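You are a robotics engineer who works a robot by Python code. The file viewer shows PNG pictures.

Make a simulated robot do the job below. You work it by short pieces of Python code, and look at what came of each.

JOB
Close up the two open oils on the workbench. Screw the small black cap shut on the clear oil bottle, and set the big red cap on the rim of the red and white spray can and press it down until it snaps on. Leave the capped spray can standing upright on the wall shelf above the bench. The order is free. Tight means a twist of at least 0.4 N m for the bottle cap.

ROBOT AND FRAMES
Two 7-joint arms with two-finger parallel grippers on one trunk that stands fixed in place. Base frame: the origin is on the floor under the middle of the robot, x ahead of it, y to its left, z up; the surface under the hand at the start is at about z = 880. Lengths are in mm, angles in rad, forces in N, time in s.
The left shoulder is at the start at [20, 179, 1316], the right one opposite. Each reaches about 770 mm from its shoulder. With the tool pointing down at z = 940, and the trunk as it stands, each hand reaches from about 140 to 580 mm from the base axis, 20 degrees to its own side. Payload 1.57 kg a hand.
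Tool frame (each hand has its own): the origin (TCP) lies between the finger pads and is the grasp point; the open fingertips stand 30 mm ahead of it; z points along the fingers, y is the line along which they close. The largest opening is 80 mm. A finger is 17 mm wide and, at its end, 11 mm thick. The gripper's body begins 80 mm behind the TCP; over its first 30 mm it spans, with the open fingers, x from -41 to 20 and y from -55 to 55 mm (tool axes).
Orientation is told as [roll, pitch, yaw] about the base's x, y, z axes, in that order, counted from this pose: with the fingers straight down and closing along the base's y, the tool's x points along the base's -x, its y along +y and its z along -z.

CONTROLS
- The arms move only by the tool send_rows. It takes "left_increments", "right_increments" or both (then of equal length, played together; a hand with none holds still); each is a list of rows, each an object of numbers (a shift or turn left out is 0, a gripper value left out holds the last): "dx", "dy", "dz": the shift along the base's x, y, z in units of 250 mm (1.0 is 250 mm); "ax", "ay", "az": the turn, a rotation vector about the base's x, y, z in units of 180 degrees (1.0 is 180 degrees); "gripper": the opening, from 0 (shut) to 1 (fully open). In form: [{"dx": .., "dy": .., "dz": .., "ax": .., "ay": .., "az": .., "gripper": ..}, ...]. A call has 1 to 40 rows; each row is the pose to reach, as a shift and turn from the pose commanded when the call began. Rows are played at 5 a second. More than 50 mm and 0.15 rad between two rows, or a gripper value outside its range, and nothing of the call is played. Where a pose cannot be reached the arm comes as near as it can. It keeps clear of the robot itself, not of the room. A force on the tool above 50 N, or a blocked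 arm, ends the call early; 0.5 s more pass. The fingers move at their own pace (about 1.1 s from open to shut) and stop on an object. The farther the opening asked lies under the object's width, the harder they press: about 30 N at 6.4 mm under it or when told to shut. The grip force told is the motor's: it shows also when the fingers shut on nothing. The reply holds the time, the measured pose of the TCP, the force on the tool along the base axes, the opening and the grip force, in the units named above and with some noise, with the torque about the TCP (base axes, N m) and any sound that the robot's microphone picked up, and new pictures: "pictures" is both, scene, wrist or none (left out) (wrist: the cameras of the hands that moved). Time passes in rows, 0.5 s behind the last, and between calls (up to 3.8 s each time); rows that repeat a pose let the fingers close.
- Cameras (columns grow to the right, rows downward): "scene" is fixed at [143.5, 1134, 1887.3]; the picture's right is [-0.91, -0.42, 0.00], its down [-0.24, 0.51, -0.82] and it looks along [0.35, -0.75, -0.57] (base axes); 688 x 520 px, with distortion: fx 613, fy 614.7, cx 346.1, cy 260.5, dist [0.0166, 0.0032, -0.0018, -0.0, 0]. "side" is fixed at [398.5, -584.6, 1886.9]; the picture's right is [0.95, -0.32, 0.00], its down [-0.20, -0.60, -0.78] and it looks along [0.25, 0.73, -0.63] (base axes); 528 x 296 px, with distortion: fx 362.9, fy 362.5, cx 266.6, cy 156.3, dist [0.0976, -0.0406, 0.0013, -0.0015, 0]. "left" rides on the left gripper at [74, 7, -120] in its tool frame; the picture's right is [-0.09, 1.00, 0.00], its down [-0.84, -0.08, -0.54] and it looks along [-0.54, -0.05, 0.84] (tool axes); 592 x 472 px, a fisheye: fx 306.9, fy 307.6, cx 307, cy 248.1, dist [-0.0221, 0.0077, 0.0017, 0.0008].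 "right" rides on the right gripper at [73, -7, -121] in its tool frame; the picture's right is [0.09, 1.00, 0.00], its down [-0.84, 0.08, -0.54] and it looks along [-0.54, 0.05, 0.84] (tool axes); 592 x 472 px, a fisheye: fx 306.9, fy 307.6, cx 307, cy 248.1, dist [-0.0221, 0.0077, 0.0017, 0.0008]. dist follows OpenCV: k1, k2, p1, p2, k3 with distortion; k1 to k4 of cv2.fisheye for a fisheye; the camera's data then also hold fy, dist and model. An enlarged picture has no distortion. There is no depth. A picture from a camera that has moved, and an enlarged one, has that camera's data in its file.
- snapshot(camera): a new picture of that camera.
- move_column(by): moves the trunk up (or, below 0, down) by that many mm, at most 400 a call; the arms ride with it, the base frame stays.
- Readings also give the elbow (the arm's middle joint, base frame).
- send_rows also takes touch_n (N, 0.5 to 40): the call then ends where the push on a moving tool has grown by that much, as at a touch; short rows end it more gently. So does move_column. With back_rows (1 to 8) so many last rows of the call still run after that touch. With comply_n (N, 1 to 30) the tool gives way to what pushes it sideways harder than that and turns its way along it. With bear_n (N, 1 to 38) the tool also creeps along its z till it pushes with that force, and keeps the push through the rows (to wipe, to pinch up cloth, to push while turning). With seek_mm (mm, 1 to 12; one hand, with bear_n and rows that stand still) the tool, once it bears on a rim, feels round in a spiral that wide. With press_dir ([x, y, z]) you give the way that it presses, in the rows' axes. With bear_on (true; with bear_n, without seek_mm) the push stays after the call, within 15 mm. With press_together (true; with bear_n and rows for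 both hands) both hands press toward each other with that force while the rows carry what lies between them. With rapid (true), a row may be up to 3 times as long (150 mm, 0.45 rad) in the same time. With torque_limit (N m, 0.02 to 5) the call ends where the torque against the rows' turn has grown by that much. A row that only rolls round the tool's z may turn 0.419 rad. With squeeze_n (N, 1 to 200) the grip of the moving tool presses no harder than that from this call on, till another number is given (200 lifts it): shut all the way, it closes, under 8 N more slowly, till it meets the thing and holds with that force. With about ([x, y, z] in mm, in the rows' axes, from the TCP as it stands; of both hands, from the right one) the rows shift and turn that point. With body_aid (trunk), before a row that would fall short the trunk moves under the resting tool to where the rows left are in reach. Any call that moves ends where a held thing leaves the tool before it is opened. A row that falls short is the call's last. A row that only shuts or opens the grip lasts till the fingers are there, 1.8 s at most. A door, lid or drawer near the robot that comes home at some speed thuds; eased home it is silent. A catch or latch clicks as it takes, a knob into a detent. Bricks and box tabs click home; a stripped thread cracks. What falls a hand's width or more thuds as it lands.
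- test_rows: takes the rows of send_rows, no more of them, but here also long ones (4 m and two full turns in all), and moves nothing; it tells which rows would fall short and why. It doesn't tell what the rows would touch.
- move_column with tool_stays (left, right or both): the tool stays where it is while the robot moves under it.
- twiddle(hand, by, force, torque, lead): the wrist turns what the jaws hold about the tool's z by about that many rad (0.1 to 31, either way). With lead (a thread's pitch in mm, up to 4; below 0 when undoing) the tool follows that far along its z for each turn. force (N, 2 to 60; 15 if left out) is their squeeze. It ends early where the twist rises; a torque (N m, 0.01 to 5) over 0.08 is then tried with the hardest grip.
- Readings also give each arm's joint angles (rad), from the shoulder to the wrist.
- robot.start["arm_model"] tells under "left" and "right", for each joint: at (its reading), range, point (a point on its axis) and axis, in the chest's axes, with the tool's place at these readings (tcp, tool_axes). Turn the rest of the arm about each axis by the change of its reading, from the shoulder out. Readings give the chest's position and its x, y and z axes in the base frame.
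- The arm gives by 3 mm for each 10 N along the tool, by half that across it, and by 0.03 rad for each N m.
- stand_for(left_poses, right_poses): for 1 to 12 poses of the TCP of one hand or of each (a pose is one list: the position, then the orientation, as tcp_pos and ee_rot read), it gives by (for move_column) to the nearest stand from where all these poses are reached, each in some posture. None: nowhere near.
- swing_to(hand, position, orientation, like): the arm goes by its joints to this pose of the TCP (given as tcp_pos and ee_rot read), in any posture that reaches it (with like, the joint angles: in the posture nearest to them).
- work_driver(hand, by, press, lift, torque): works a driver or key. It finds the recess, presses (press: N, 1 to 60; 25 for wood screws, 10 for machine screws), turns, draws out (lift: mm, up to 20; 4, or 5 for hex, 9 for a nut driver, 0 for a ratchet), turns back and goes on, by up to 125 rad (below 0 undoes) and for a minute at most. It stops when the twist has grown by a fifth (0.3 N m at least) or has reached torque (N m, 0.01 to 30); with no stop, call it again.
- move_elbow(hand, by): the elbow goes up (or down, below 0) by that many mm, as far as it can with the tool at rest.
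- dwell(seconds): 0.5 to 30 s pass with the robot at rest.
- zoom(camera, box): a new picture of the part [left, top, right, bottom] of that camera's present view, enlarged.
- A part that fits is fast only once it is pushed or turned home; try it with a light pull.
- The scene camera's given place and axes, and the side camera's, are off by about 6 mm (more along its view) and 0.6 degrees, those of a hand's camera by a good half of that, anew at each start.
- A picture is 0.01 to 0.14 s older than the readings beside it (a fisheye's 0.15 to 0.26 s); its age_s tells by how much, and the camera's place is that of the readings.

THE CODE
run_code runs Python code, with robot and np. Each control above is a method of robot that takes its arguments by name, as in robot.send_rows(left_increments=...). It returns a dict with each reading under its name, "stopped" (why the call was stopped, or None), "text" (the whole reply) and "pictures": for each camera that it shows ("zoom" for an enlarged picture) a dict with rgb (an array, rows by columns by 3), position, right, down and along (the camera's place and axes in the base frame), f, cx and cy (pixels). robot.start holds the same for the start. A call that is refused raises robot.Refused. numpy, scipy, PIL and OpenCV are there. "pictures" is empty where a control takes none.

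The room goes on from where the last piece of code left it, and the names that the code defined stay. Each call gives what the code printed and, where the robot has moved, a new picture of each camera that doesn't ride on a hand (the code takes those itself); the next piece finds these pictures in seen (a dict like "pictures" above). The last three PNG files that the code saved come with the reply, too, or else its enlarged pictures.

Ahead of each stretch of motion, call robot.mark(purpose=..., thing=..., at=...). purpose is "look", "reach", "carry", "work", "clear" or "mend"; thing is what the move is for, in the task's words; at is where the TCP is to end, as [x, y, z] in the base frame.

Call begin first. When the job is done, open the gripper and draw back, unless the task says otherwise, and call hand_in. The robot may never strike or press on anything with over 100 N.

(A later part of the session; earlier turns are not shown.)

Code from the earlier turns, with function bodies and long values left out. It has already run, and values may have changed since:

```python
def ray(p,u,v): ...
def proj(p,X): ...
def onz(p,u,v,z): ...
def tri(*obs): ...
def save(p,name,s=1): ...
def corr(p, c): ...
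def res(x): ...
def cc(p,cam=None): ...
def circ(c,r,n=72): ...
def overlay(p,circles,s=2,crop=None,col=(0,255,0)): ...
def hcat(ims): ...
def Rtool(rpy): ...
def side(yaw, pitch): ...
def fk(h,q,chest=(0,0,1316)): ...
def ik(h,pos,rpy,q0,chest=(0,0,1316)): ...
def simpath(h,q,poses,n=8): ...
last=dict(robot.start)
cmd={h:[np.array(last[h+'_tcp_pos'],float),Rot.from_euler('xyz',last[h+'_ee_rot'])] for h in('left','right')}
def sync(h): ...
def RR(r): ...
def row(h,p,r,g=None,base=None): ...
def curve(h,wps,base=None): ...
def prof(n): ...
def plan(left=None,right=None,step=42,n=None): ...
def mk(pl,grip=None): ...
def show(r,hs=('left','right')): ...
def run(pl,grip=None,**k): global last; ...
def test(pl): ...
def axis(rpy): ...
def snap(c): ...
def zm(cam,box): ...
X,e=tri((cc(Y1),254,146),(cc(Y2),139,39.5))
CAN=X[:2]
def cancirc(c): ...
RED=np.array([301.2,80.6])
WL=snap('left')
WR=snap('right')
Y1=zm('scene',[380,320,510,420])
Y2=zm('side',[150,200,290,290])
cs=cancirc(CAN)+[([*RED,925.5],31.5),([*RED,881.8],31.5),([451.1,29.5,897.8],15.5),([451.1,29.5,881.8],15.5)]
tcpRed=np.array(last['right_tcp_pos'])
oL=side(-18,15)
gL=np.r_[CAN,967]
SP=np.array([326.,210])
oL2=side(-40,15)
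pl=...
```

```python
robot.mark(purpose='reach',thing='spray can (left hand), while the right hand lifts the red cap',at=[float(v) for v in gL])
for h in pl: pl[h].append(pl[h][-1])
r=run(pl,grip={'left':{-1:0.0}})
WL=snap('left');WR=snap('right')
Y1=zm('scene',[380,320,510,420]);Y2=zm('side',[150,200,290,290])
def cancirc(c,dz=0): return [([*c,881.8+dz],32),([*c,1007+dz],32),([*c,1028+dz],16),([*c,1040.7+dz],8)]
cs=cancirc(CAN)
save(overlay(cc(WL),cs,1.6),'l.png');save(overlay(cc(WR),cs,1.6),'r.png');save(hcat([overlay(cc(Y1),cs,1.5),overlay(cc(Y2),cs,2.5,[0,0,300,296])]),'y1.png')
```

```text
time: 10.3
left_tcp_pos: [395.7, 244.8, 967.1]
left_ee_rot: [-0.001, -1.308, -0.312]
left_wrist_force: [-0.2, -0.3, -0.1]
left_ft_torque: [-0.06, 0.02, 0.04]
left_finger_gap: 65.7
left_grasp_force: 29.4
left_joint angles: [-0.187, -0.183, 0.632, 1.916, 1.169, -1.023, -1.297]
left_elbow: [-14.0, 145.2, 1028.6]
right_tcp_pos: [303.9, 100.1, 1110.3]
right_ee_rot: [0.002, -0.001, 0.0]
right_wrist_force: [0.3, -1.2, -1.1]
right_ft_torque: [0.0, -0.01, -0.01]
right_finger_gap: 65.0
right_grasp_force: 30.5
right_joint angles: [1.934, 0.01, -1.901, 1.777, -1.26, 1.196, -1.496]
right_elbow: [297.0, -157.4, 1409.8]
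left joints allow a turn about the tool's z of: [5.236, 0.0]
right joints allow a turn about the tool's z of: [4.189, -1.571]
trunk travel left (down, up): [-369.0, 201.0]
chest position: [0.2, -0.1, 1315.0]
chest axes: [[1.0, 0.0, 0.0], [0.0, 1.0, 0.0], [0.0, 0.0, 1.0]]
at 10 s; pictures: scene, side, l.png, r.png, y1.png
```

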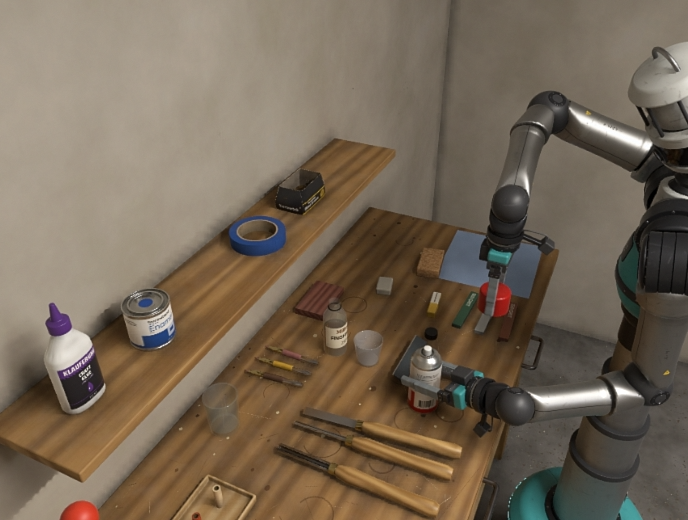

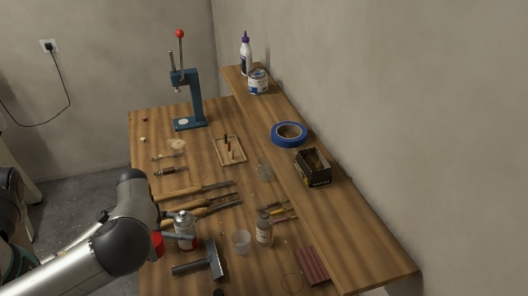

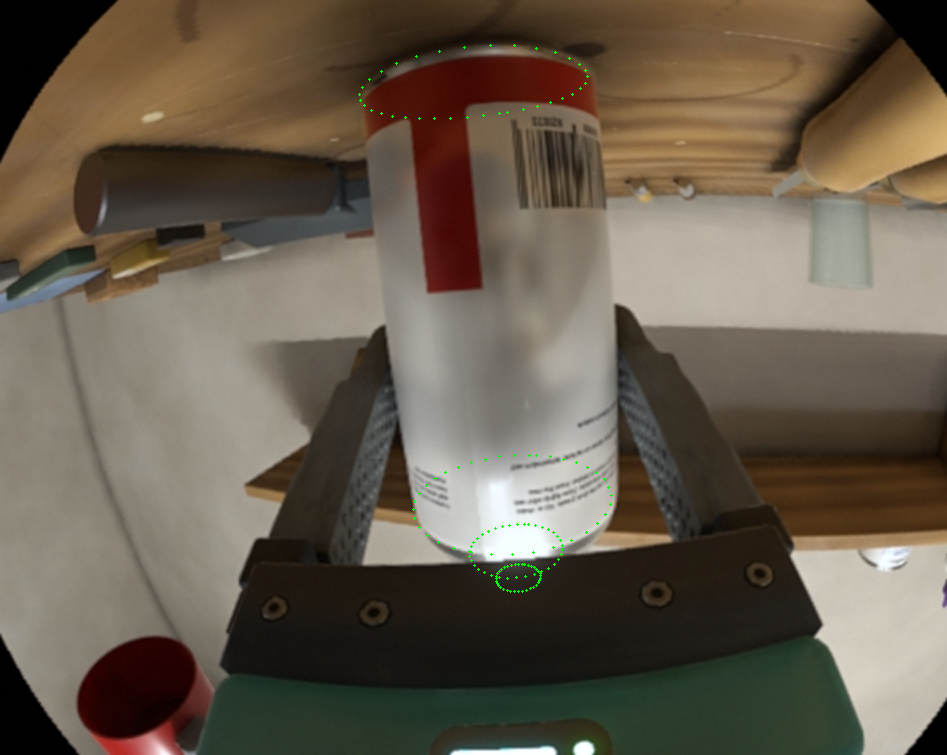

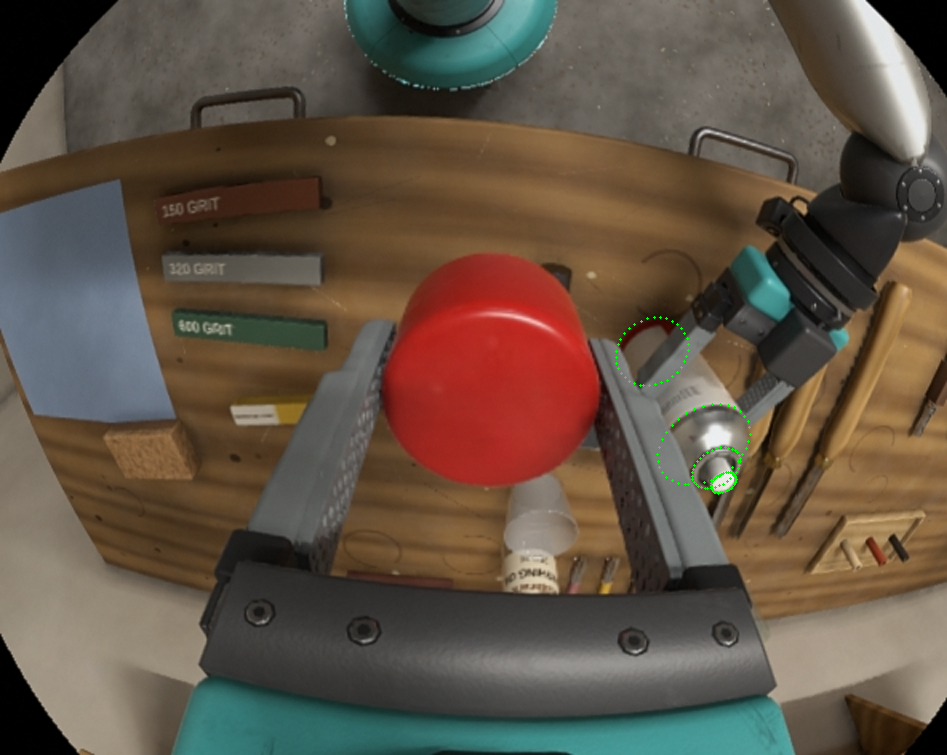

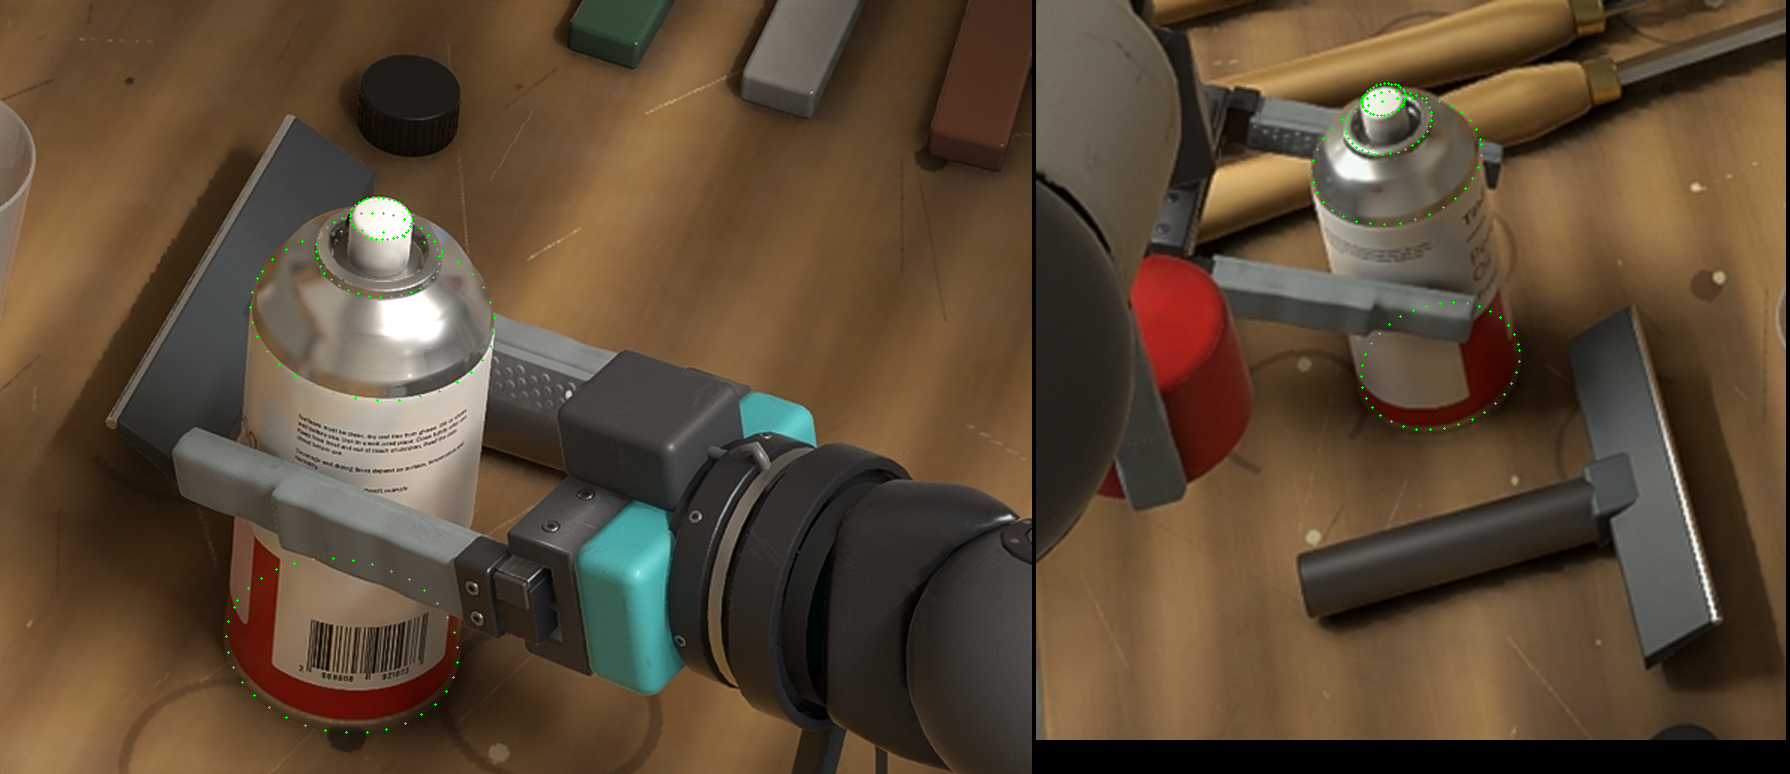

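```python
SP=np.array([326.,210]);oL2=side(-42,15)
pl=plan(left=[([390,241,981],side(-20,15)),([334,214,981],side(-40,15)),([*SP,966.7],oL2)],right=[([*SP,1092],[0,0,0])],step=26)
print(len(pl['left']));test(pl)
robot.mark(purpose='carry',thing='big red cap over the spray can, which the left hand brings into reach',at=[*SP,1092])
r=run(pl)
WL=snap('left');WR=snap('right')
Y1=zm('scene',[400,300,530,420]);Y2=zm('side',[110,190,230,280])
def cancirc(c,dz=0): return [([*c,881.8+dz],32),([*c,1007+dz],33),([*c,1028+dz],16),([*c,1040.7+dz],8)]
tl=np.array(r['left_tcp_pos']);tr=np.array(r['right_tcp_pos'])
capoff=np.r_[RED,881.8]-tcpRed;print(capoff)
cs=cancirc(tl[:2]+[1,-1])+[(tr+capoff,32.5),(tr+capoff+[0,0,43.5],30)]
save(overlay(cc(WL),cs,1.6),'l.png');save(overlay(cc(WR),cs,3,[180,80,450,340]),'r.png');save(hcat([overlay(cc(Y1),cs,1.8,[150,0,520,516]),overlay(cc(Y2),cs,2,[0,0,450,296])]),'y1.png')
```

```text
10
every row is in reach
time: 12.8
left_tcp_pos: [324.3, 210.3, 967.7]
left_ee_rot: [-0.004, -1.31, -0.726]
left_wrist_force: [0.0, -0.2, -3.0]
left_ft_torque: [-0.01, -0.02, 0.02]
left_finger_gap: 65.7
left_grasp_force: 30.0
left_joint angles: [-0.312, -0.019, 0.627, 1.908, 1.452, -1.353, -1.436]
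left_elbow: [-49.3, 192.6, 1033.8]
right_tcp_pos: [324.7, 209.0, 1093.3]
right_ee_rot: [0.002, 0.0, 0.002]
right_wrist_force: [0.3, 0.9, 0.0]
right_ft_torque: [0.02, 0.0, 0.01]
right_finger_gap: 65.0
right_grasp_force: 29.5
right_joint angles: [1.796, -0.367, -1.876, 1.204, -1.225, 1.295, -1.653]
right_elbow: [278.3, -52.8, 1366.5]
left joints allow a turn about the tool's z of: [1.571, -4.189]
right joints allow a turn about the tool's z of: [4.712, -1.396]
trunk travel left (down, up): [-369.0, 201.0]
chest position: [-0.2, -0.9, 1315.8]
chest axes: [[1.0, 0.0, -0.0001], [0.0, 1.0, -0.0001], [0.0001, 0.0001, 1.0]]
[  1.6   0.9 -35.3]
at 13 s; pictures: scene, side, l.png, r.png, y1.png
```

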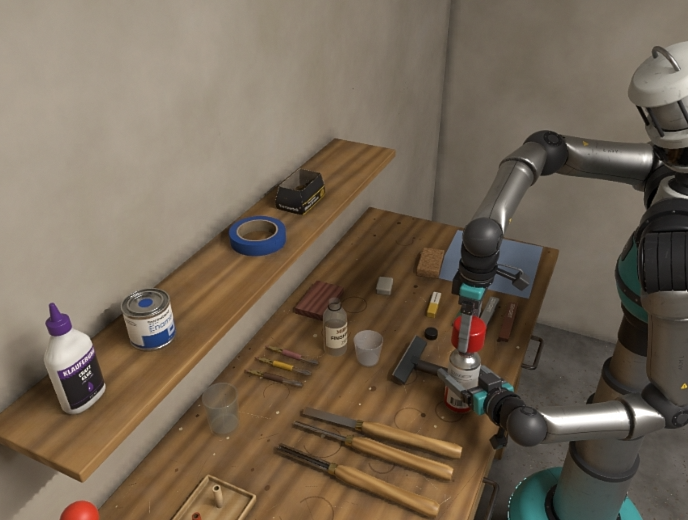

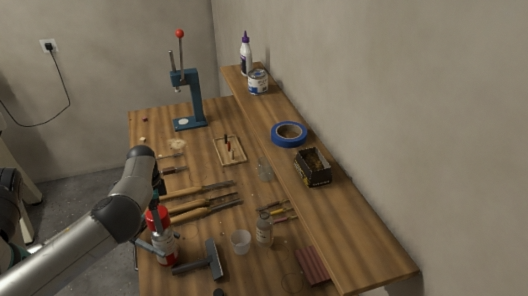

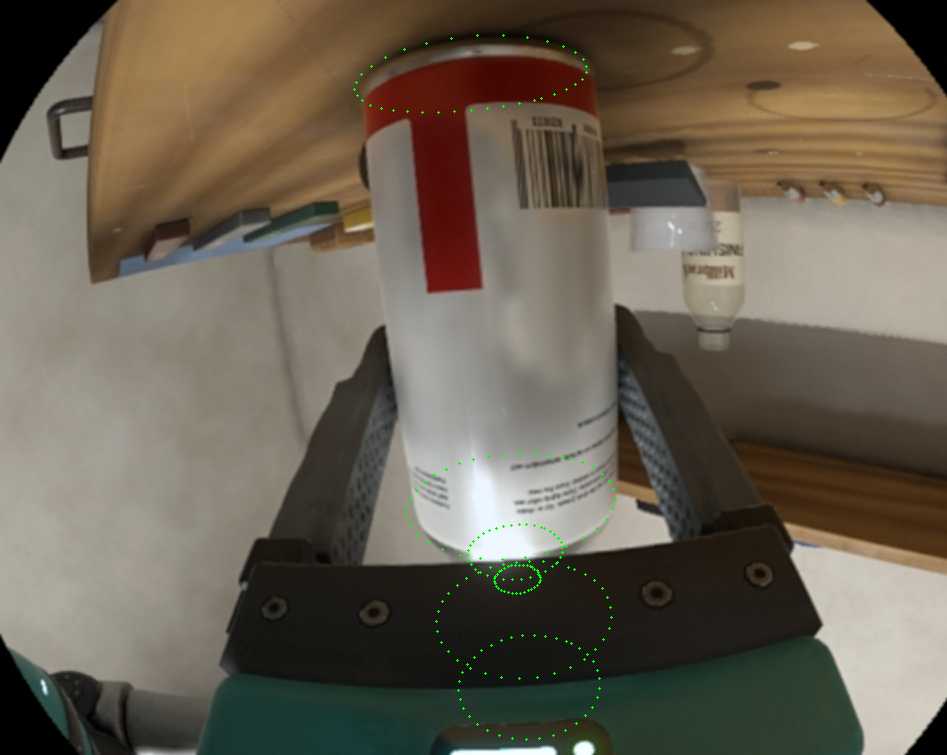

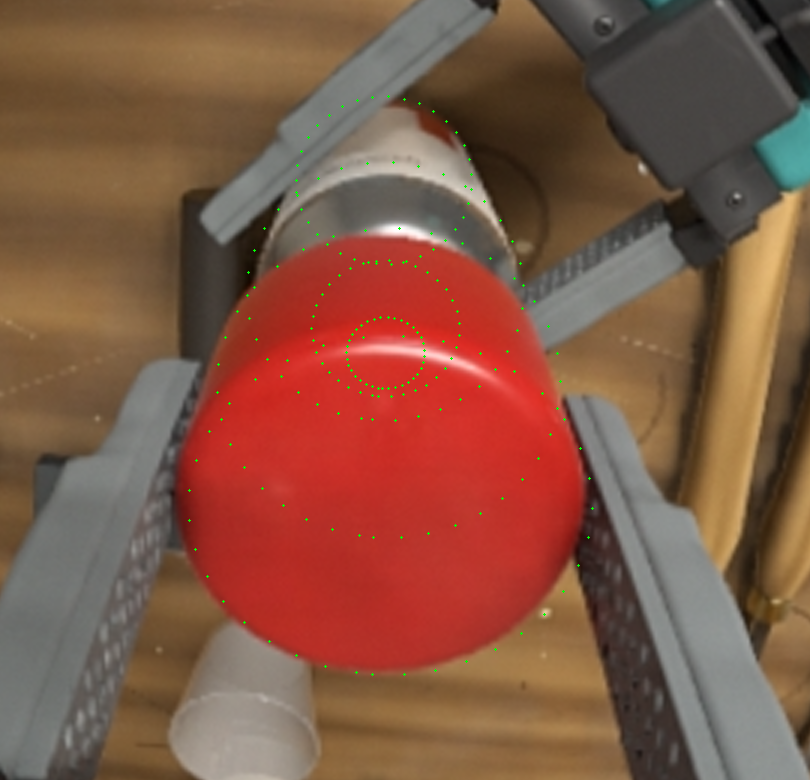

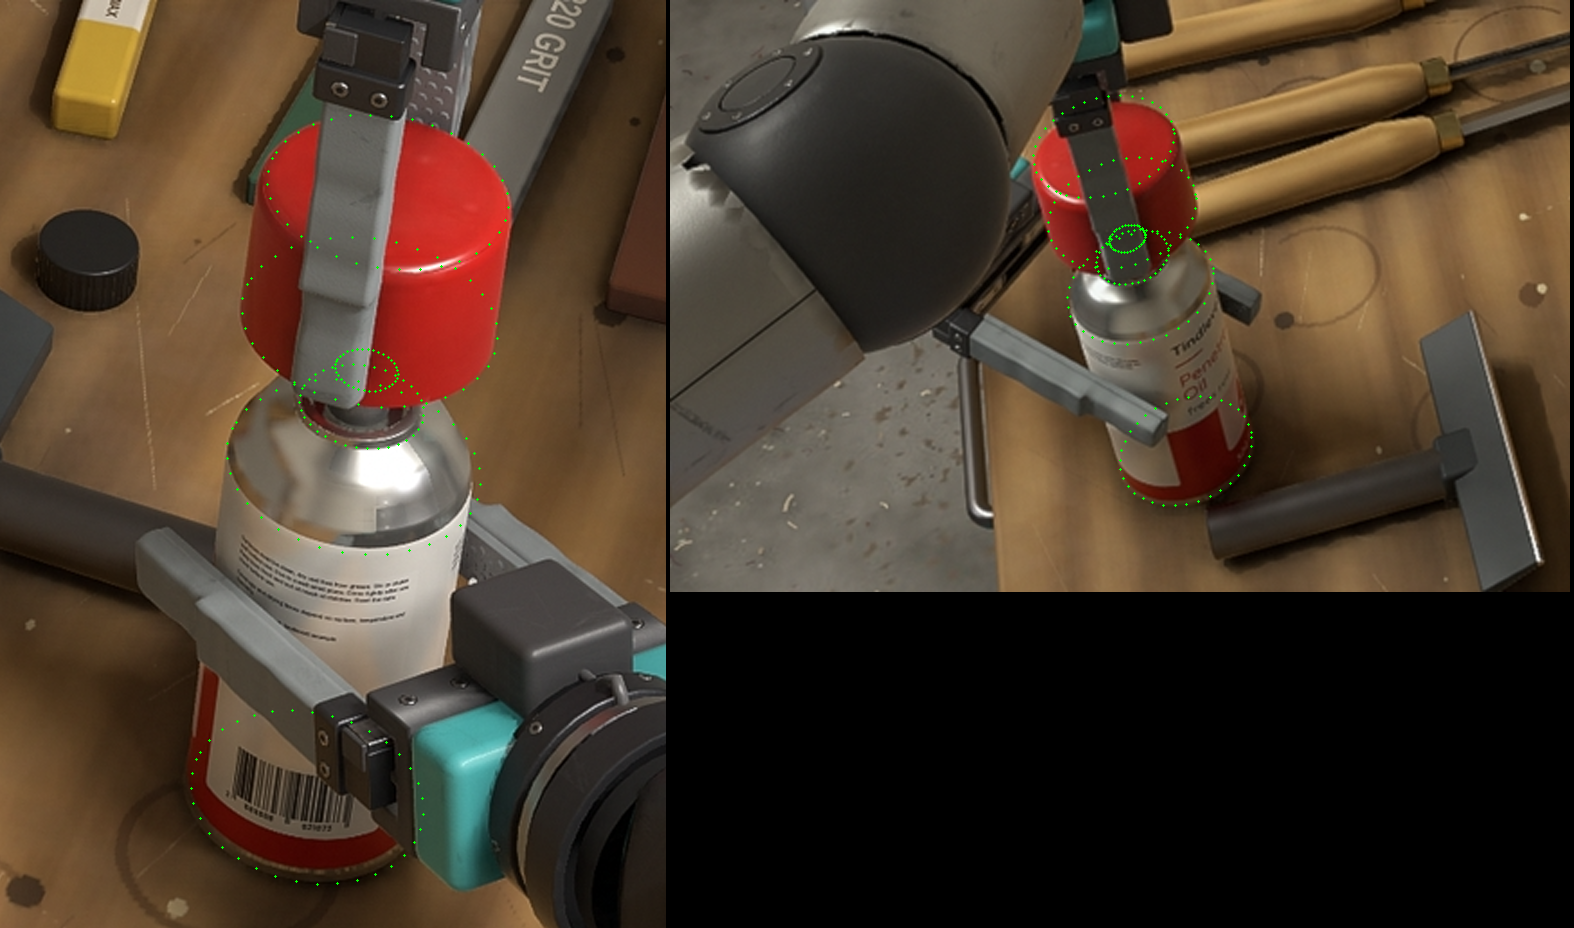

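```python
robot.mark(purpose='carry',thing='big red cap onto the rim of the spray can',at=[326.6,210.5,1042])
pl=plan(left=[([*SP,964.7],oL2)],right=[([326.6,210.5,1054],[0,0,0])],step=14)
r=run(pl)
Y1=zm('scene',[425,320,505,400]);Y2=zm('side',[115,200,210,265]);WR=snap('right');WL=snap('left')
tr=np.array(r['right_tcp_pos'])
cs=cancirc([326.8,210])[:2]+[(tr+capoff,32.5),(tr+capoff+[0,0,43.5],30)]
save(hcat([overlay(cc(Y1),cs,1.8,[150,0,520,516]),overlay(cc(Y2),cs,3,[100,0,400,296])]),'y1.png');save(overlay(cc(WR),cs,3,[180,80,450,340]),'r.png')
```

```text
time: 14.1
left_tcp_pos: [324.9, 210.1, 967.4]
left_ee_rot: [0.0, -1.307, -0.728]
left_wrist_force: [-2.2, -0.6, 2.9]
left_ft_torque: [0.09, 0.07, 0.04]
left_finger_gap: 65.7
left_grasp_force: 29.4
left_joint angles: [-0.311, -0.017, 0.623, 1.902, 1.45, -1.349, -1.438]
left_elbow: [-47.1, 187.4, 1031.1]
right_tcp_pos: [326.2, 207.8, 1052.3]
right_ee_rot: [0.002, -0.001, 0.0]
right_wrist_force: [0.1, 0.3, -0.1]
right_ft_torque: [0.01, 0.02, -0.01]
right_finger_gap: 65.0
right_grasp_force: 30.5
right_joint angles: [1.716, -0.386, -1.939, 1.18, -1.272, 1.237, -1.653]
right_elbow: [279.1, -41.5, 1343.7]
left joints allow a turn about the tool's z of: [1.571, -4.189]
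right joints allow a turn about the tool's z of: [4.538, -1.222]
trunk travel left (down, up): [-369.0, 201.0]
chest position: [-0.6, -1.2, 1315.9]
chest axes: [[1.0, 0.0, 0.0003], [0.0, 1.0, 0.0002], [-0.0003, -0.0002, 1.0]]
at 14 s; pictures: scene, side, y1.png, r.png
```

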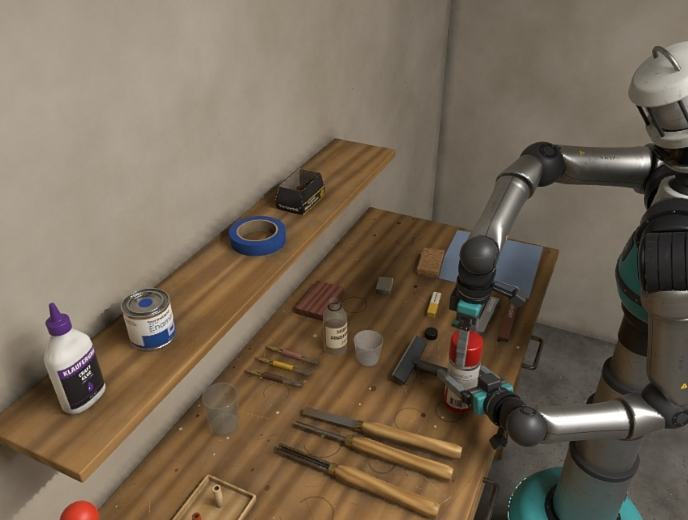

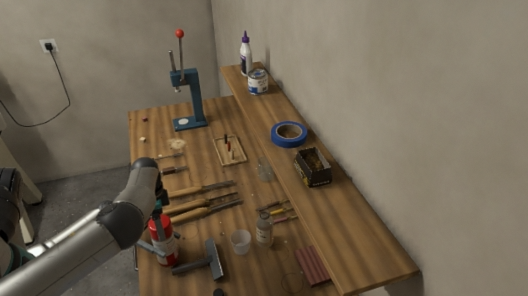

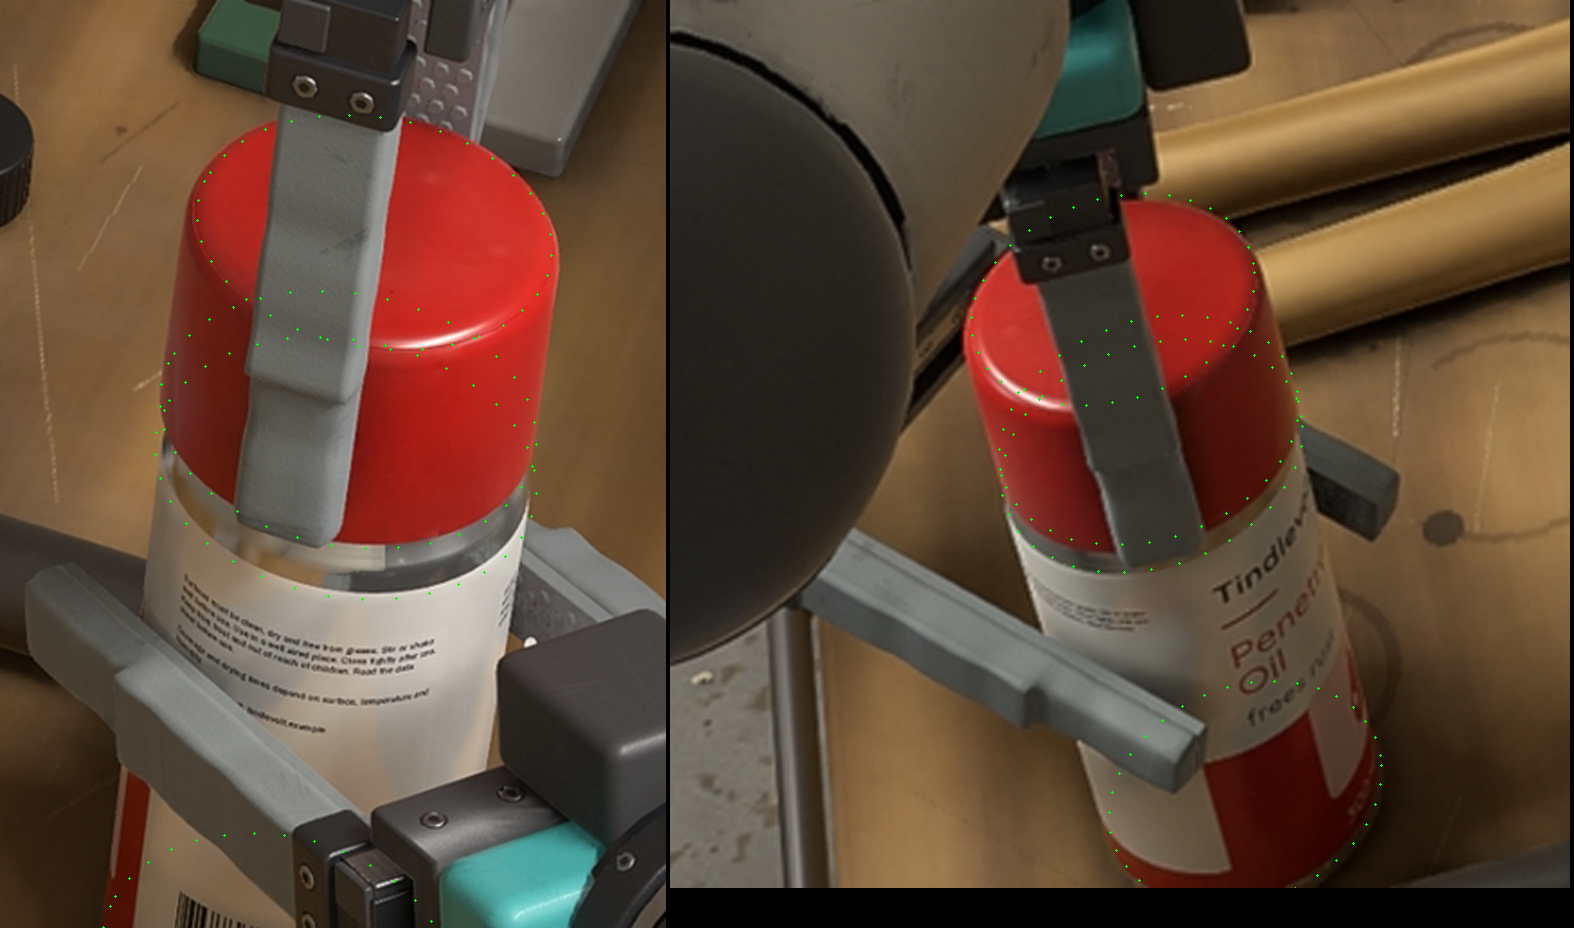

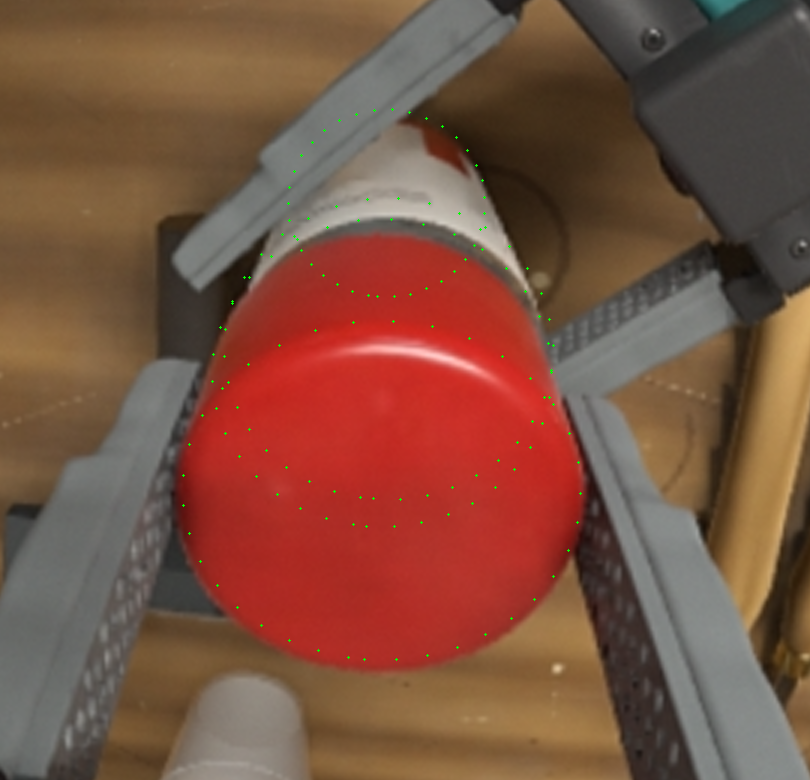

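```python
o0=RR([0,0,0])
pl={'right':[(np.array([326.2,211.6,z]),o0) for z in np.arange(1052,1033,-2.)]}
r=run(pl,touch_n=6)
Y1=zm('scene',[425,320,505,400]);Y2=zm('side',[115,200,210,265]);Y3=zm('left',[230,260,410,390])
save(hcat([overlay(cc(Y1),[],1.5,[120,0,520,516]),overlay(cc(Y2),[],2.5,[100,0,400,296])]),'y1.png');save(Y3,'l.png')
```

```text
time: 15.6
left_tcp_pos: [325.2, 210.1, 967.4]
left_ee_rot: [0.0, -1.309, -0.727]
left_wrist_force: [0.6, -0.4, 0.8]
left_ft_torque: [-0.01, 0.04, 0.01]
left_finger_gap: 65.7
left_grasp_force: 29.7
left_joint angles: [-0.309, -0.017, 0.623, 1.902, 1.45, -1.349, -1.438]
left_elbow: [-47.1, 187.4, 1031.1]
right_tcp_pos: [326.4, 211.2, 1049.4]
right_ee_rot: [0.002, 0.0, 0.0]
right_wrist_force: [-1.0, -0.4, 1.0]
right_ft_torque: [-0.02, 0.08, 0.01]
right_finger_gap: 65.0
right_grasp_force: 29.6
right_joint angles: [1.703, -0.394, -1.946, 1.166, -1.276, 1.234, -1.656]
right_elbow: [276.5, -42.0, 1339.7]
right joints allow a turn about the tool's z of: [4.538, -1.222]
trunk travel left (down, up): [-369.0, 201.0]
chest position: [-0.5, -1.1, 1315.8]
chest axes: [[1.0, 0.0, 0.0002], [0.0, 1.0, 0.0001], [-0.0002, -0.0001, 1.0]]
stopped in row 5 (right hand): the force on the tool changed by as much as was asked; the commanded pose now lies on the row's line, as far along as the tool got
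at 16 s; pictures: scene, side, y1.png, l.png
```

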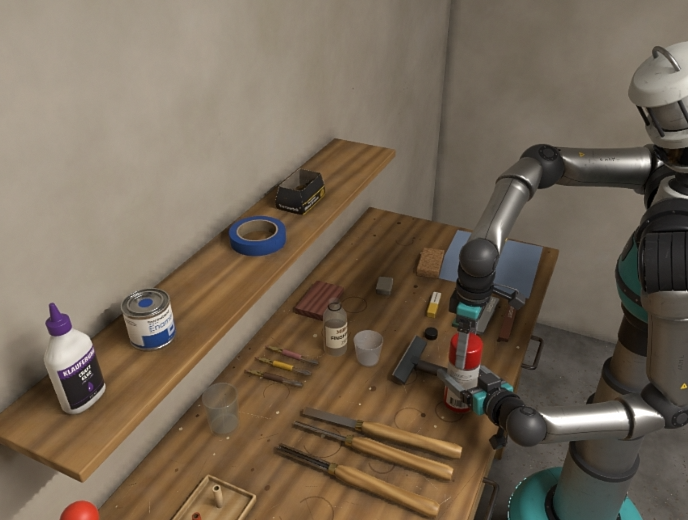

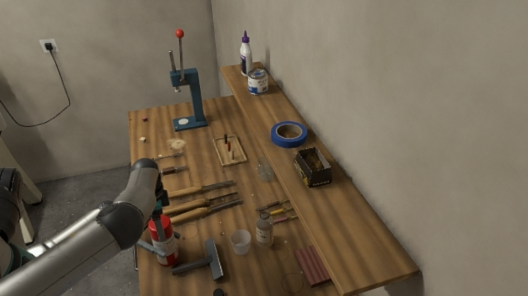

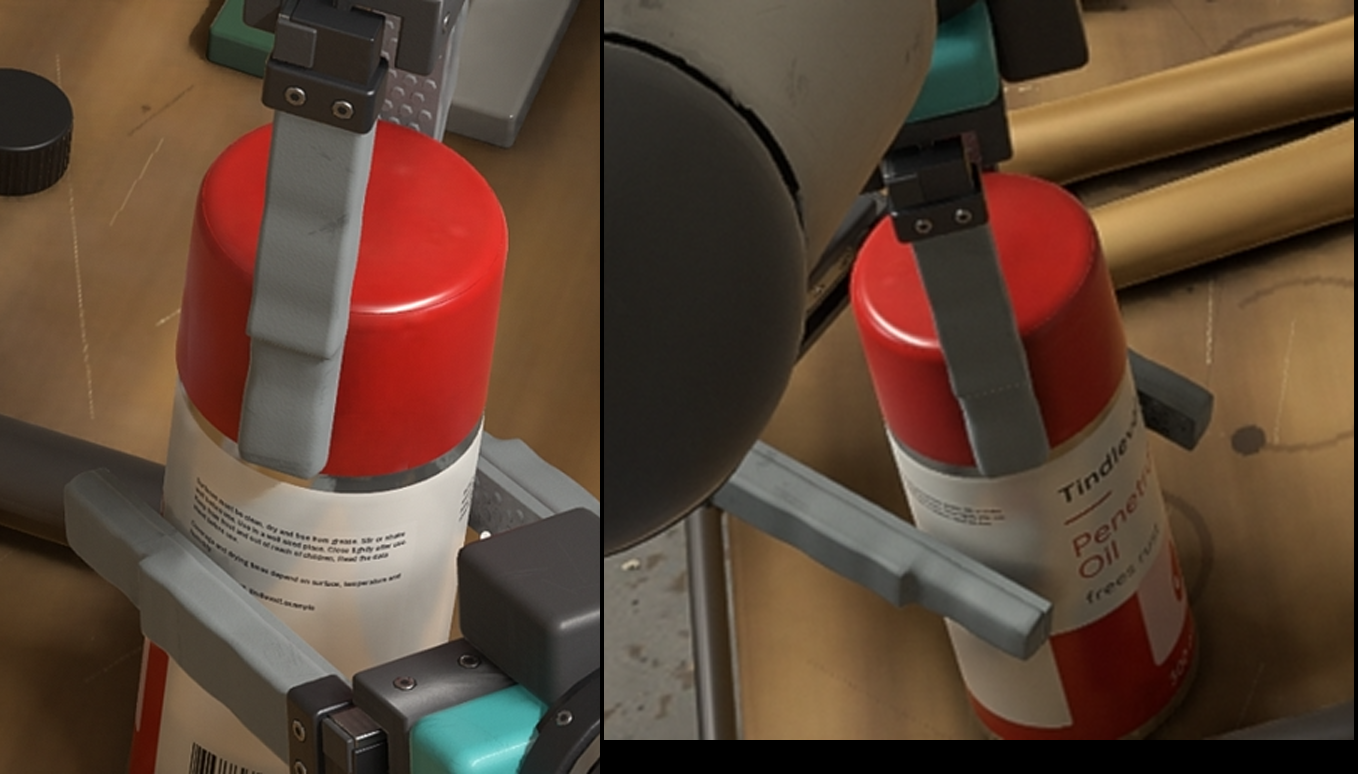

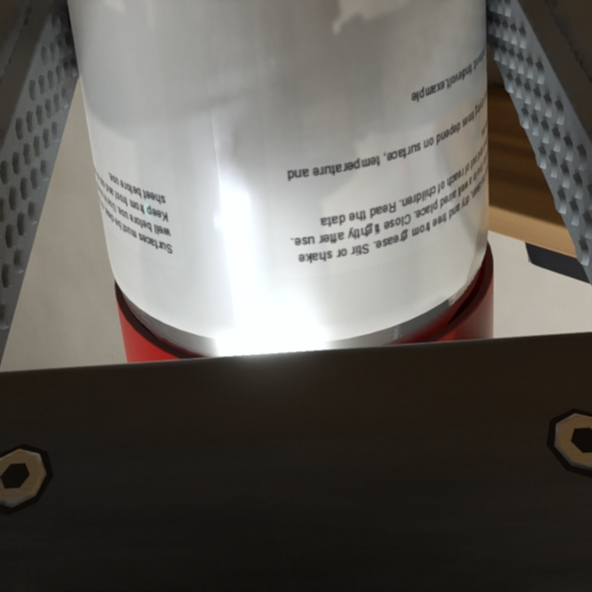

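```python
robot.mark(purpose='work',thing='press the big red cap down until it snaps on',at=[326.3,211,1043])
p0=cmd['right'][0].copy();o=cmd['right'][1]
pl={'right':[(p0+[-0.3,-0.4,-d],o) for d in np.arange(2,22.1,1.5)]}
r=run(pl,touch_n=34)
Y1=zm('scene',[425,320,505,400]);Y2=zm('side',[115,200,210,265]);Y3=zm('left',[230,260,410,390])
save(hcat([overlay(cc(Y1),[],1.5,[120,0,520,516]),overlay(cc(Y2),[],2.5,[100,0,400,296])]),'y1.png');save(Y3,'l.png')
```

```text
time: 18.4
left_tcp_pos: [326.6, 210.4, 967.3]
left_ee_rot: [-0.001, -1.31, -0.727]
left_wrist_force: [0.1, -0.2, 0.9]
left_ft_torque: [0.0, 0.06, 0.08]
left_finger_gap: 65.7
left_grasp_force: 30.4
left_joint angles: [-0.307, -0.017, 0.625, 1.904, 1.45, -1.349, -1.435]
left_elbow: [-46.2, 190.9, 1029.1]
right_tcp_pos: [327.5, 210.6, 1048.1]
right_ee_rot: [0.002, -0.003, 0.0]
right_wrist_force: [-0.6, 0.1, 2.3]
right_ft_torque: [-0.05, -0.01, -0.02]
right_finger_gap: 65.0
right_grasp_force: 30.1
right_joint angles: [1.693, -0.391, -1.934, 1.168, -1.297, 1.243, -1.649]
right_elbow: [276.9, -45.4, 1335.8]
right joints allow a turn about the tool's z of: [4.538, -1.222]
trunk travel left (down, up): [-369.0, 201.0]
chest position: [-0.0, 0.2, 1313.6]
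chest axes: [[1.0, 0.0, 0.0003], [0.0, 1.0, 0.0001], [-0.0003, -0.0001, 1.0]]
heard: snap
stopped in row 12 (right hand): the force on the tool changed by as much as was asked; the commanded pose now lies on the row's line, as far along as the tool got
at 18 s; pictures: scene, side, y1.png, l.png
```

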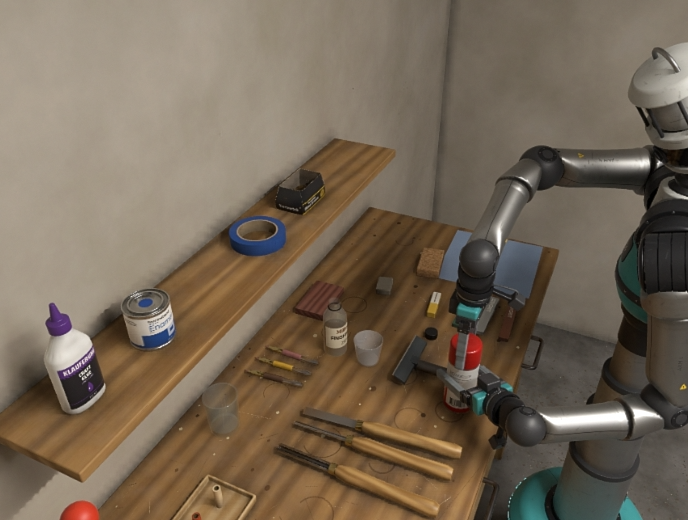

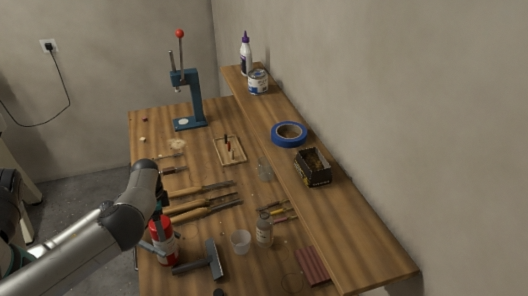

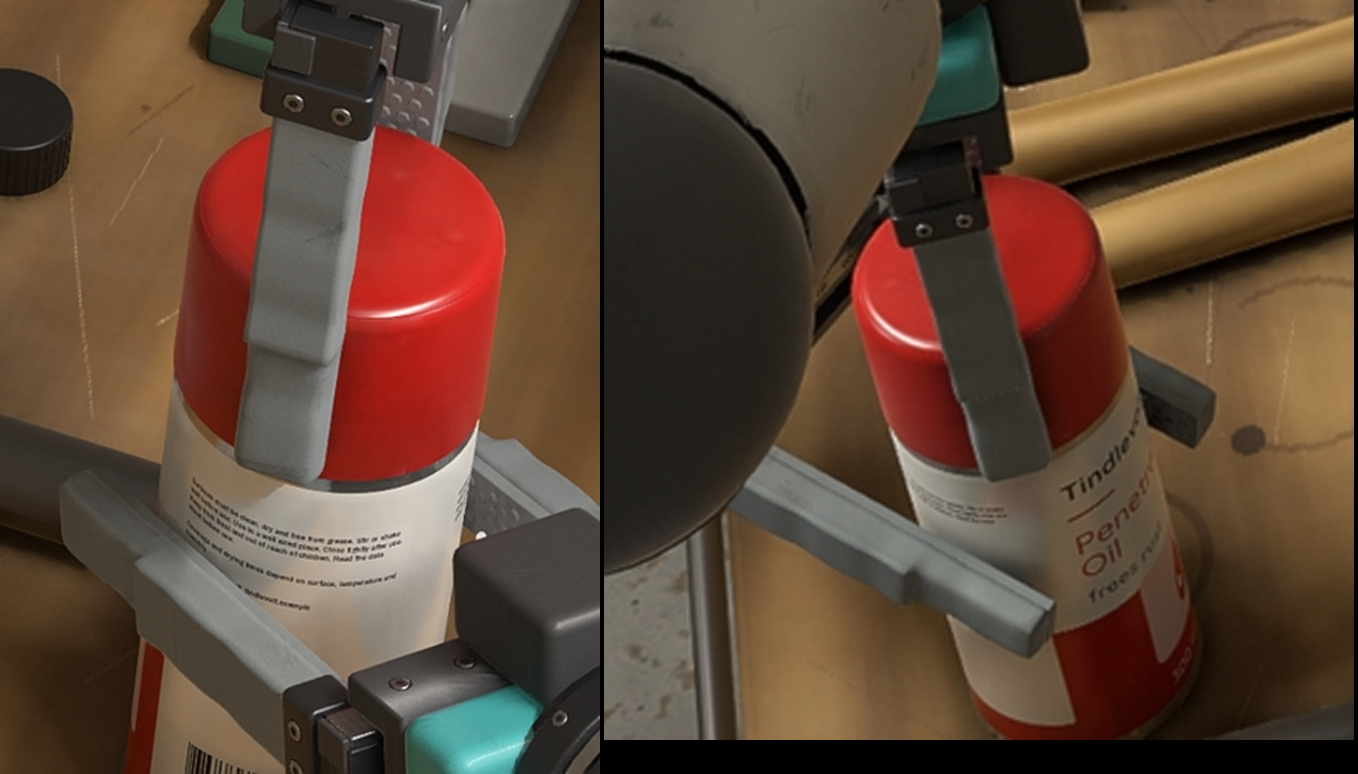

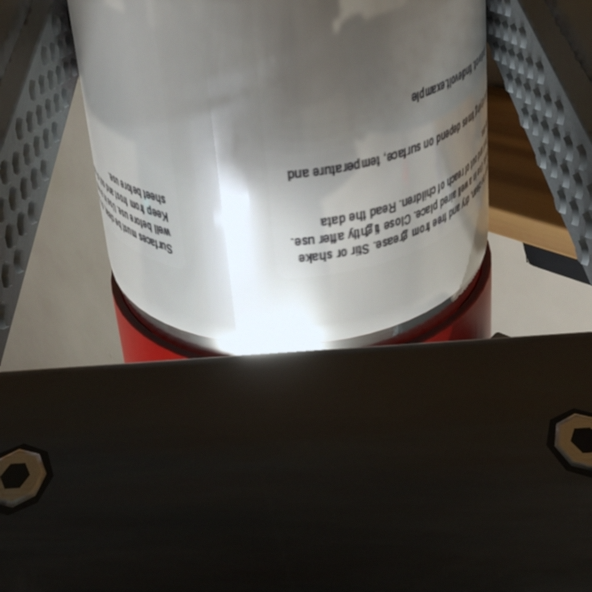

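```python
p0=cmd['right'][0].copy();o=cmd['right'][1]
robot.mark(purpose='work',thing='light pull on the big red cap to check that it holds',at=[float(v) for v in p0+[0,0,4]])
pl={'right':[(p0+[0,0,d],o) for d in (2,4,4,4)]}
r=run(pl)
Y1=zm('scene',[425,320,505,400]);Y3=zm('left',[230,260,410,390])
save(hcat([overlay(cc(Y1),[],1.5,[120,0,520,516]),Y3['rgb']]),'y1.png')
```

```text
time: 19.3
left_tcp_pos: [326.3, 209.5, 968.6]
left_ee_rot: [0.011, -1.308, -0.738]
left_wrist_force: [-0.9, -3.3, 3.0]
left_mean force: [-1.41, -2.57, 2.34]
left_ft_torque: [0.09, -0.01, 0.04]
left_finger_gap: 65.7
left_grasp_force: 30.4
left_joint angles: [-0.309, -0.019, 0.623, 1.911, 1.449, -1.349, -1.433]
left_elbow: [-47.6, 190.3, 1030.9]
right_tcp_pos: [324.9, 208.8, 1048.0]
right_ee_rot: [0.006, -0.004, 0.0]
right_wrist_force: [1.5, 2.4, -6.7]
right_mean force: [1.32, 2.54, -6.04]
right_ft_torque: [0.08, -0.11, -0.08]
right_finger_gap: 65.0
right_grasp_force: 30.5
right_joint angles: [1.698, -0.382, -1.932, 1.183, -1.3, 1.237, -1.641]
right_elbow: [276.4, -45.2, 1338.4]
right joints allow a turn about the tool's z of: [4.538, -1.396]
trunk travel left (down, up): [-369.0, 201.0]
chest position: [0.4, 0.4, 1313.8]
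chest axes: [[1.0, 0.0, -0.0001], [0.0, 1.0, -0.0001], [0.0001, 0.0001, 1.0]]
at 19 s; pictures: scene, side, y1.png
```

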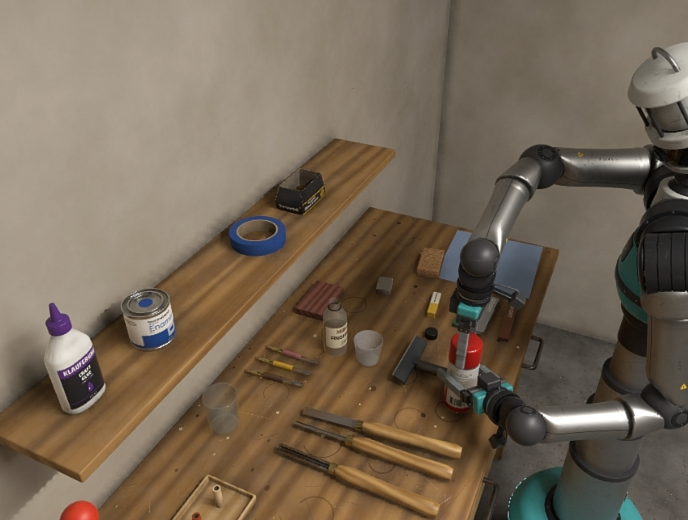

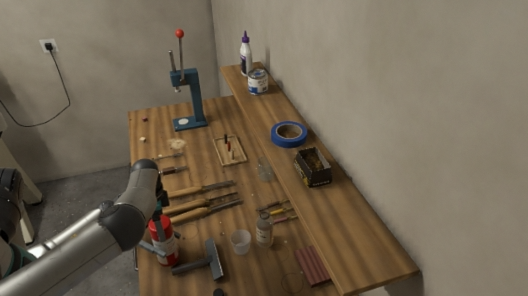

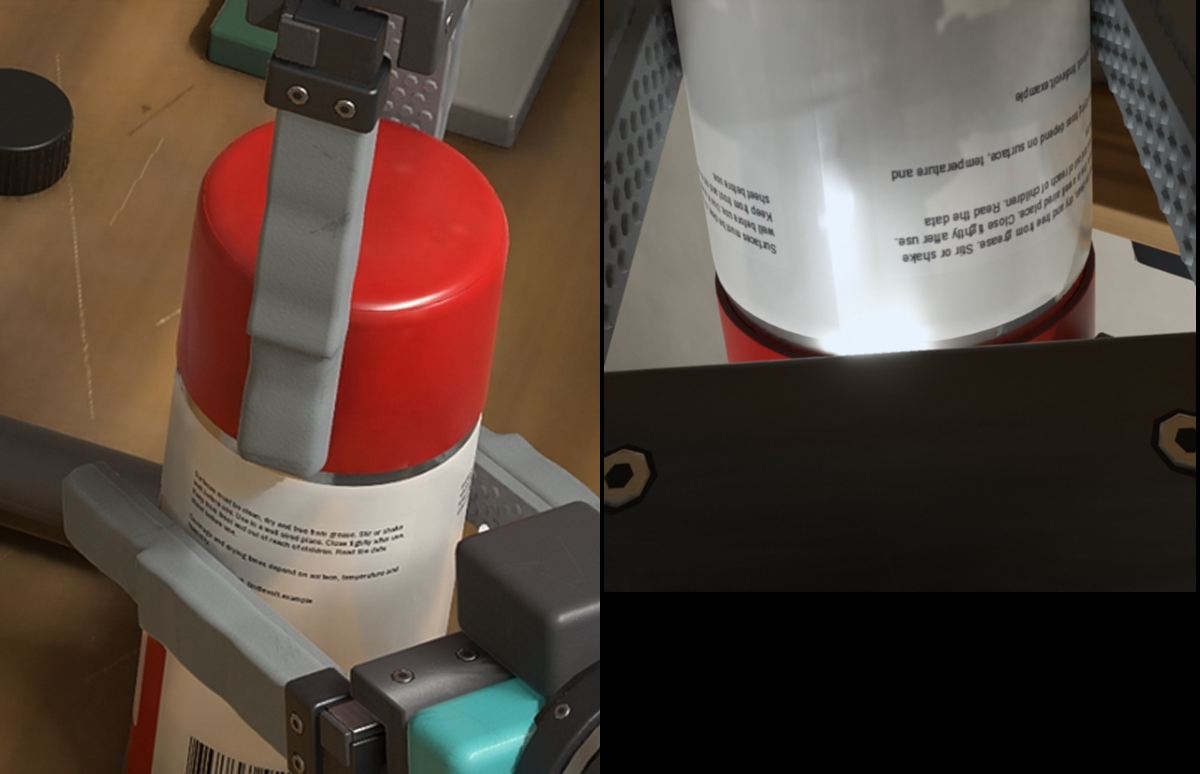

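```python
BLK=np.array([450.5,30.]);oB=[0,0,0.6]
SH=np.array([730.,393]);oS=side(16.5,15)
p0=cmd['right'][0].copy()
plR=plan(right=[(p0+[0,-1,30],[0,0,0]),(p0+[3,-8,58],[0,0,0.02]),([385,115,1100],[0,0,0.3]),([*BLK,1000],oB)],step=40)['right']
plL=plan(left=[([*SP+[4,4],1010],side(-40,15)),([470,310,1230],side(-5,15)),([600,355,1335],side(13,15)),([690,381,1335],oS),([*SH,1316],oS)],step=40)['left']
print(len(plR),len(plL))
hold=lambda h:(cmd[h][0].copy(),cmd[h][1])
Rr=[(p0+[0,0,-2],cmd['right'][1])]+plR;Lr=[hold('left')]*7+plL
Rr+= [Rr[-1]]*(len(Lr)-len(Rr))
pl={'left':Lr,'right':Rr};print(len(Lr));test(pl)
for a,b in zip(Lr,Rr):print(a[0].round(),a[1].as_euler('xyz').round(3),b[0].round())
test({'left':Lr+[(np.r_[SH,1297],RR(oS))],'right':Rr+[(np.r_[BLK,912],RR(oB))]})
```

```text
12 20
27
every row is in reach
[326. 210. 965.] [ 0.    -1.309 -0.733] [ 328.  211. 1050.]
[326. 210. 965.] [ 0.    -1.309 -0.733] [ 328.  211. 1058.]
[326. 210. 965.] [ 0.    -1.309 -0.733] [ 328.  210. 1073.]
[326. 210. 965.] [ 0.    -1.309 -0.733] [ 328.  207. 1098.]
[326. 210. 965.] [ 0.    -1.309 -0.733] [ 341.  184. 1109.]
[326. 210. 965.] [ 0.    -1.309 -0.733] [ 361.  152. 1106.]
[326. 210. 965.] [ 0.    -1.309 -0.733] [ 381.  120. 1101.]
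[326. 210. 971.] [ 0.    -1.309 -0.73 ] [ 402.   91. 1088.]
[327. 211. 987.] [-0.    -1.309 -0.719] [ 420.   67. 1065.]
[ 330.  214. 1012.] [ 0.    -1.309 -0.696] [ 434.   49. 1039.]
[ 339.  222. 1046.] [ 0.    -1.309 -0.643] [ 443.   38. 1018.]
[ 354.  234. 1081.] [ 0.    -1.309 -0.564] [ 449.   32. 1005.]
[ 373.  248. 1113.] [ 0.    -1.309 -0.473] [ 450.   30. 1000.]
[ 394.  264. 1143.] [-0.    -1.309 -0.378] [ 450.   30. 1000.]
[ 417.  280. 1171.] [ 0.    -1.309 -0.281] [ 450.   30. 1000.]
[ 442.  295. 1199.] [-0.    -1.309 -0.186] [ 450.   30. 1000.]
[ 467.  308. 1226.] [-0.    -1.309 -0.098] [ 450.   30. 1000.]
[ 492.  319. 1255.] [-0.    -1.309 -0.018] [ 450.   30. 1000.]
[ 517.  329. 1284.] [-0.    -1.309  0.059] [ 450.   30. 1000.]
[ 545.  338. 1311.] [ 0.    -1.309  0.132] [ 450.   30. 1000.]
[ 578.  348. 1331.] [ 0.    -1.309  0.197] [ 450.   30. 1000.]
[ 616.  360. 1335.] [-0.    -1.309  0.243] [ 450.   30. 1000.]
[ 654.  371. 1335.] [-0.    -1.309  0.275] [ 450.   30. 1000.]
[ 689.  381. 1335.] [ 0.    -1.309  0.288] [ 450.   30. 1000.]
[ 712.  388. 1328.] [-0.    -1.309  0.288] [ 450.   30. 1000.]
[ 725.  392. 1319.] [-0.    -1.309  0.288] [ 450.   30. 1000.]
[ 730.  393. 1316.] [-0.    -1.309  0.288] [ 450.   30. 1000.]
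every row is in reach
at 19 s; pictures: scene, side
```

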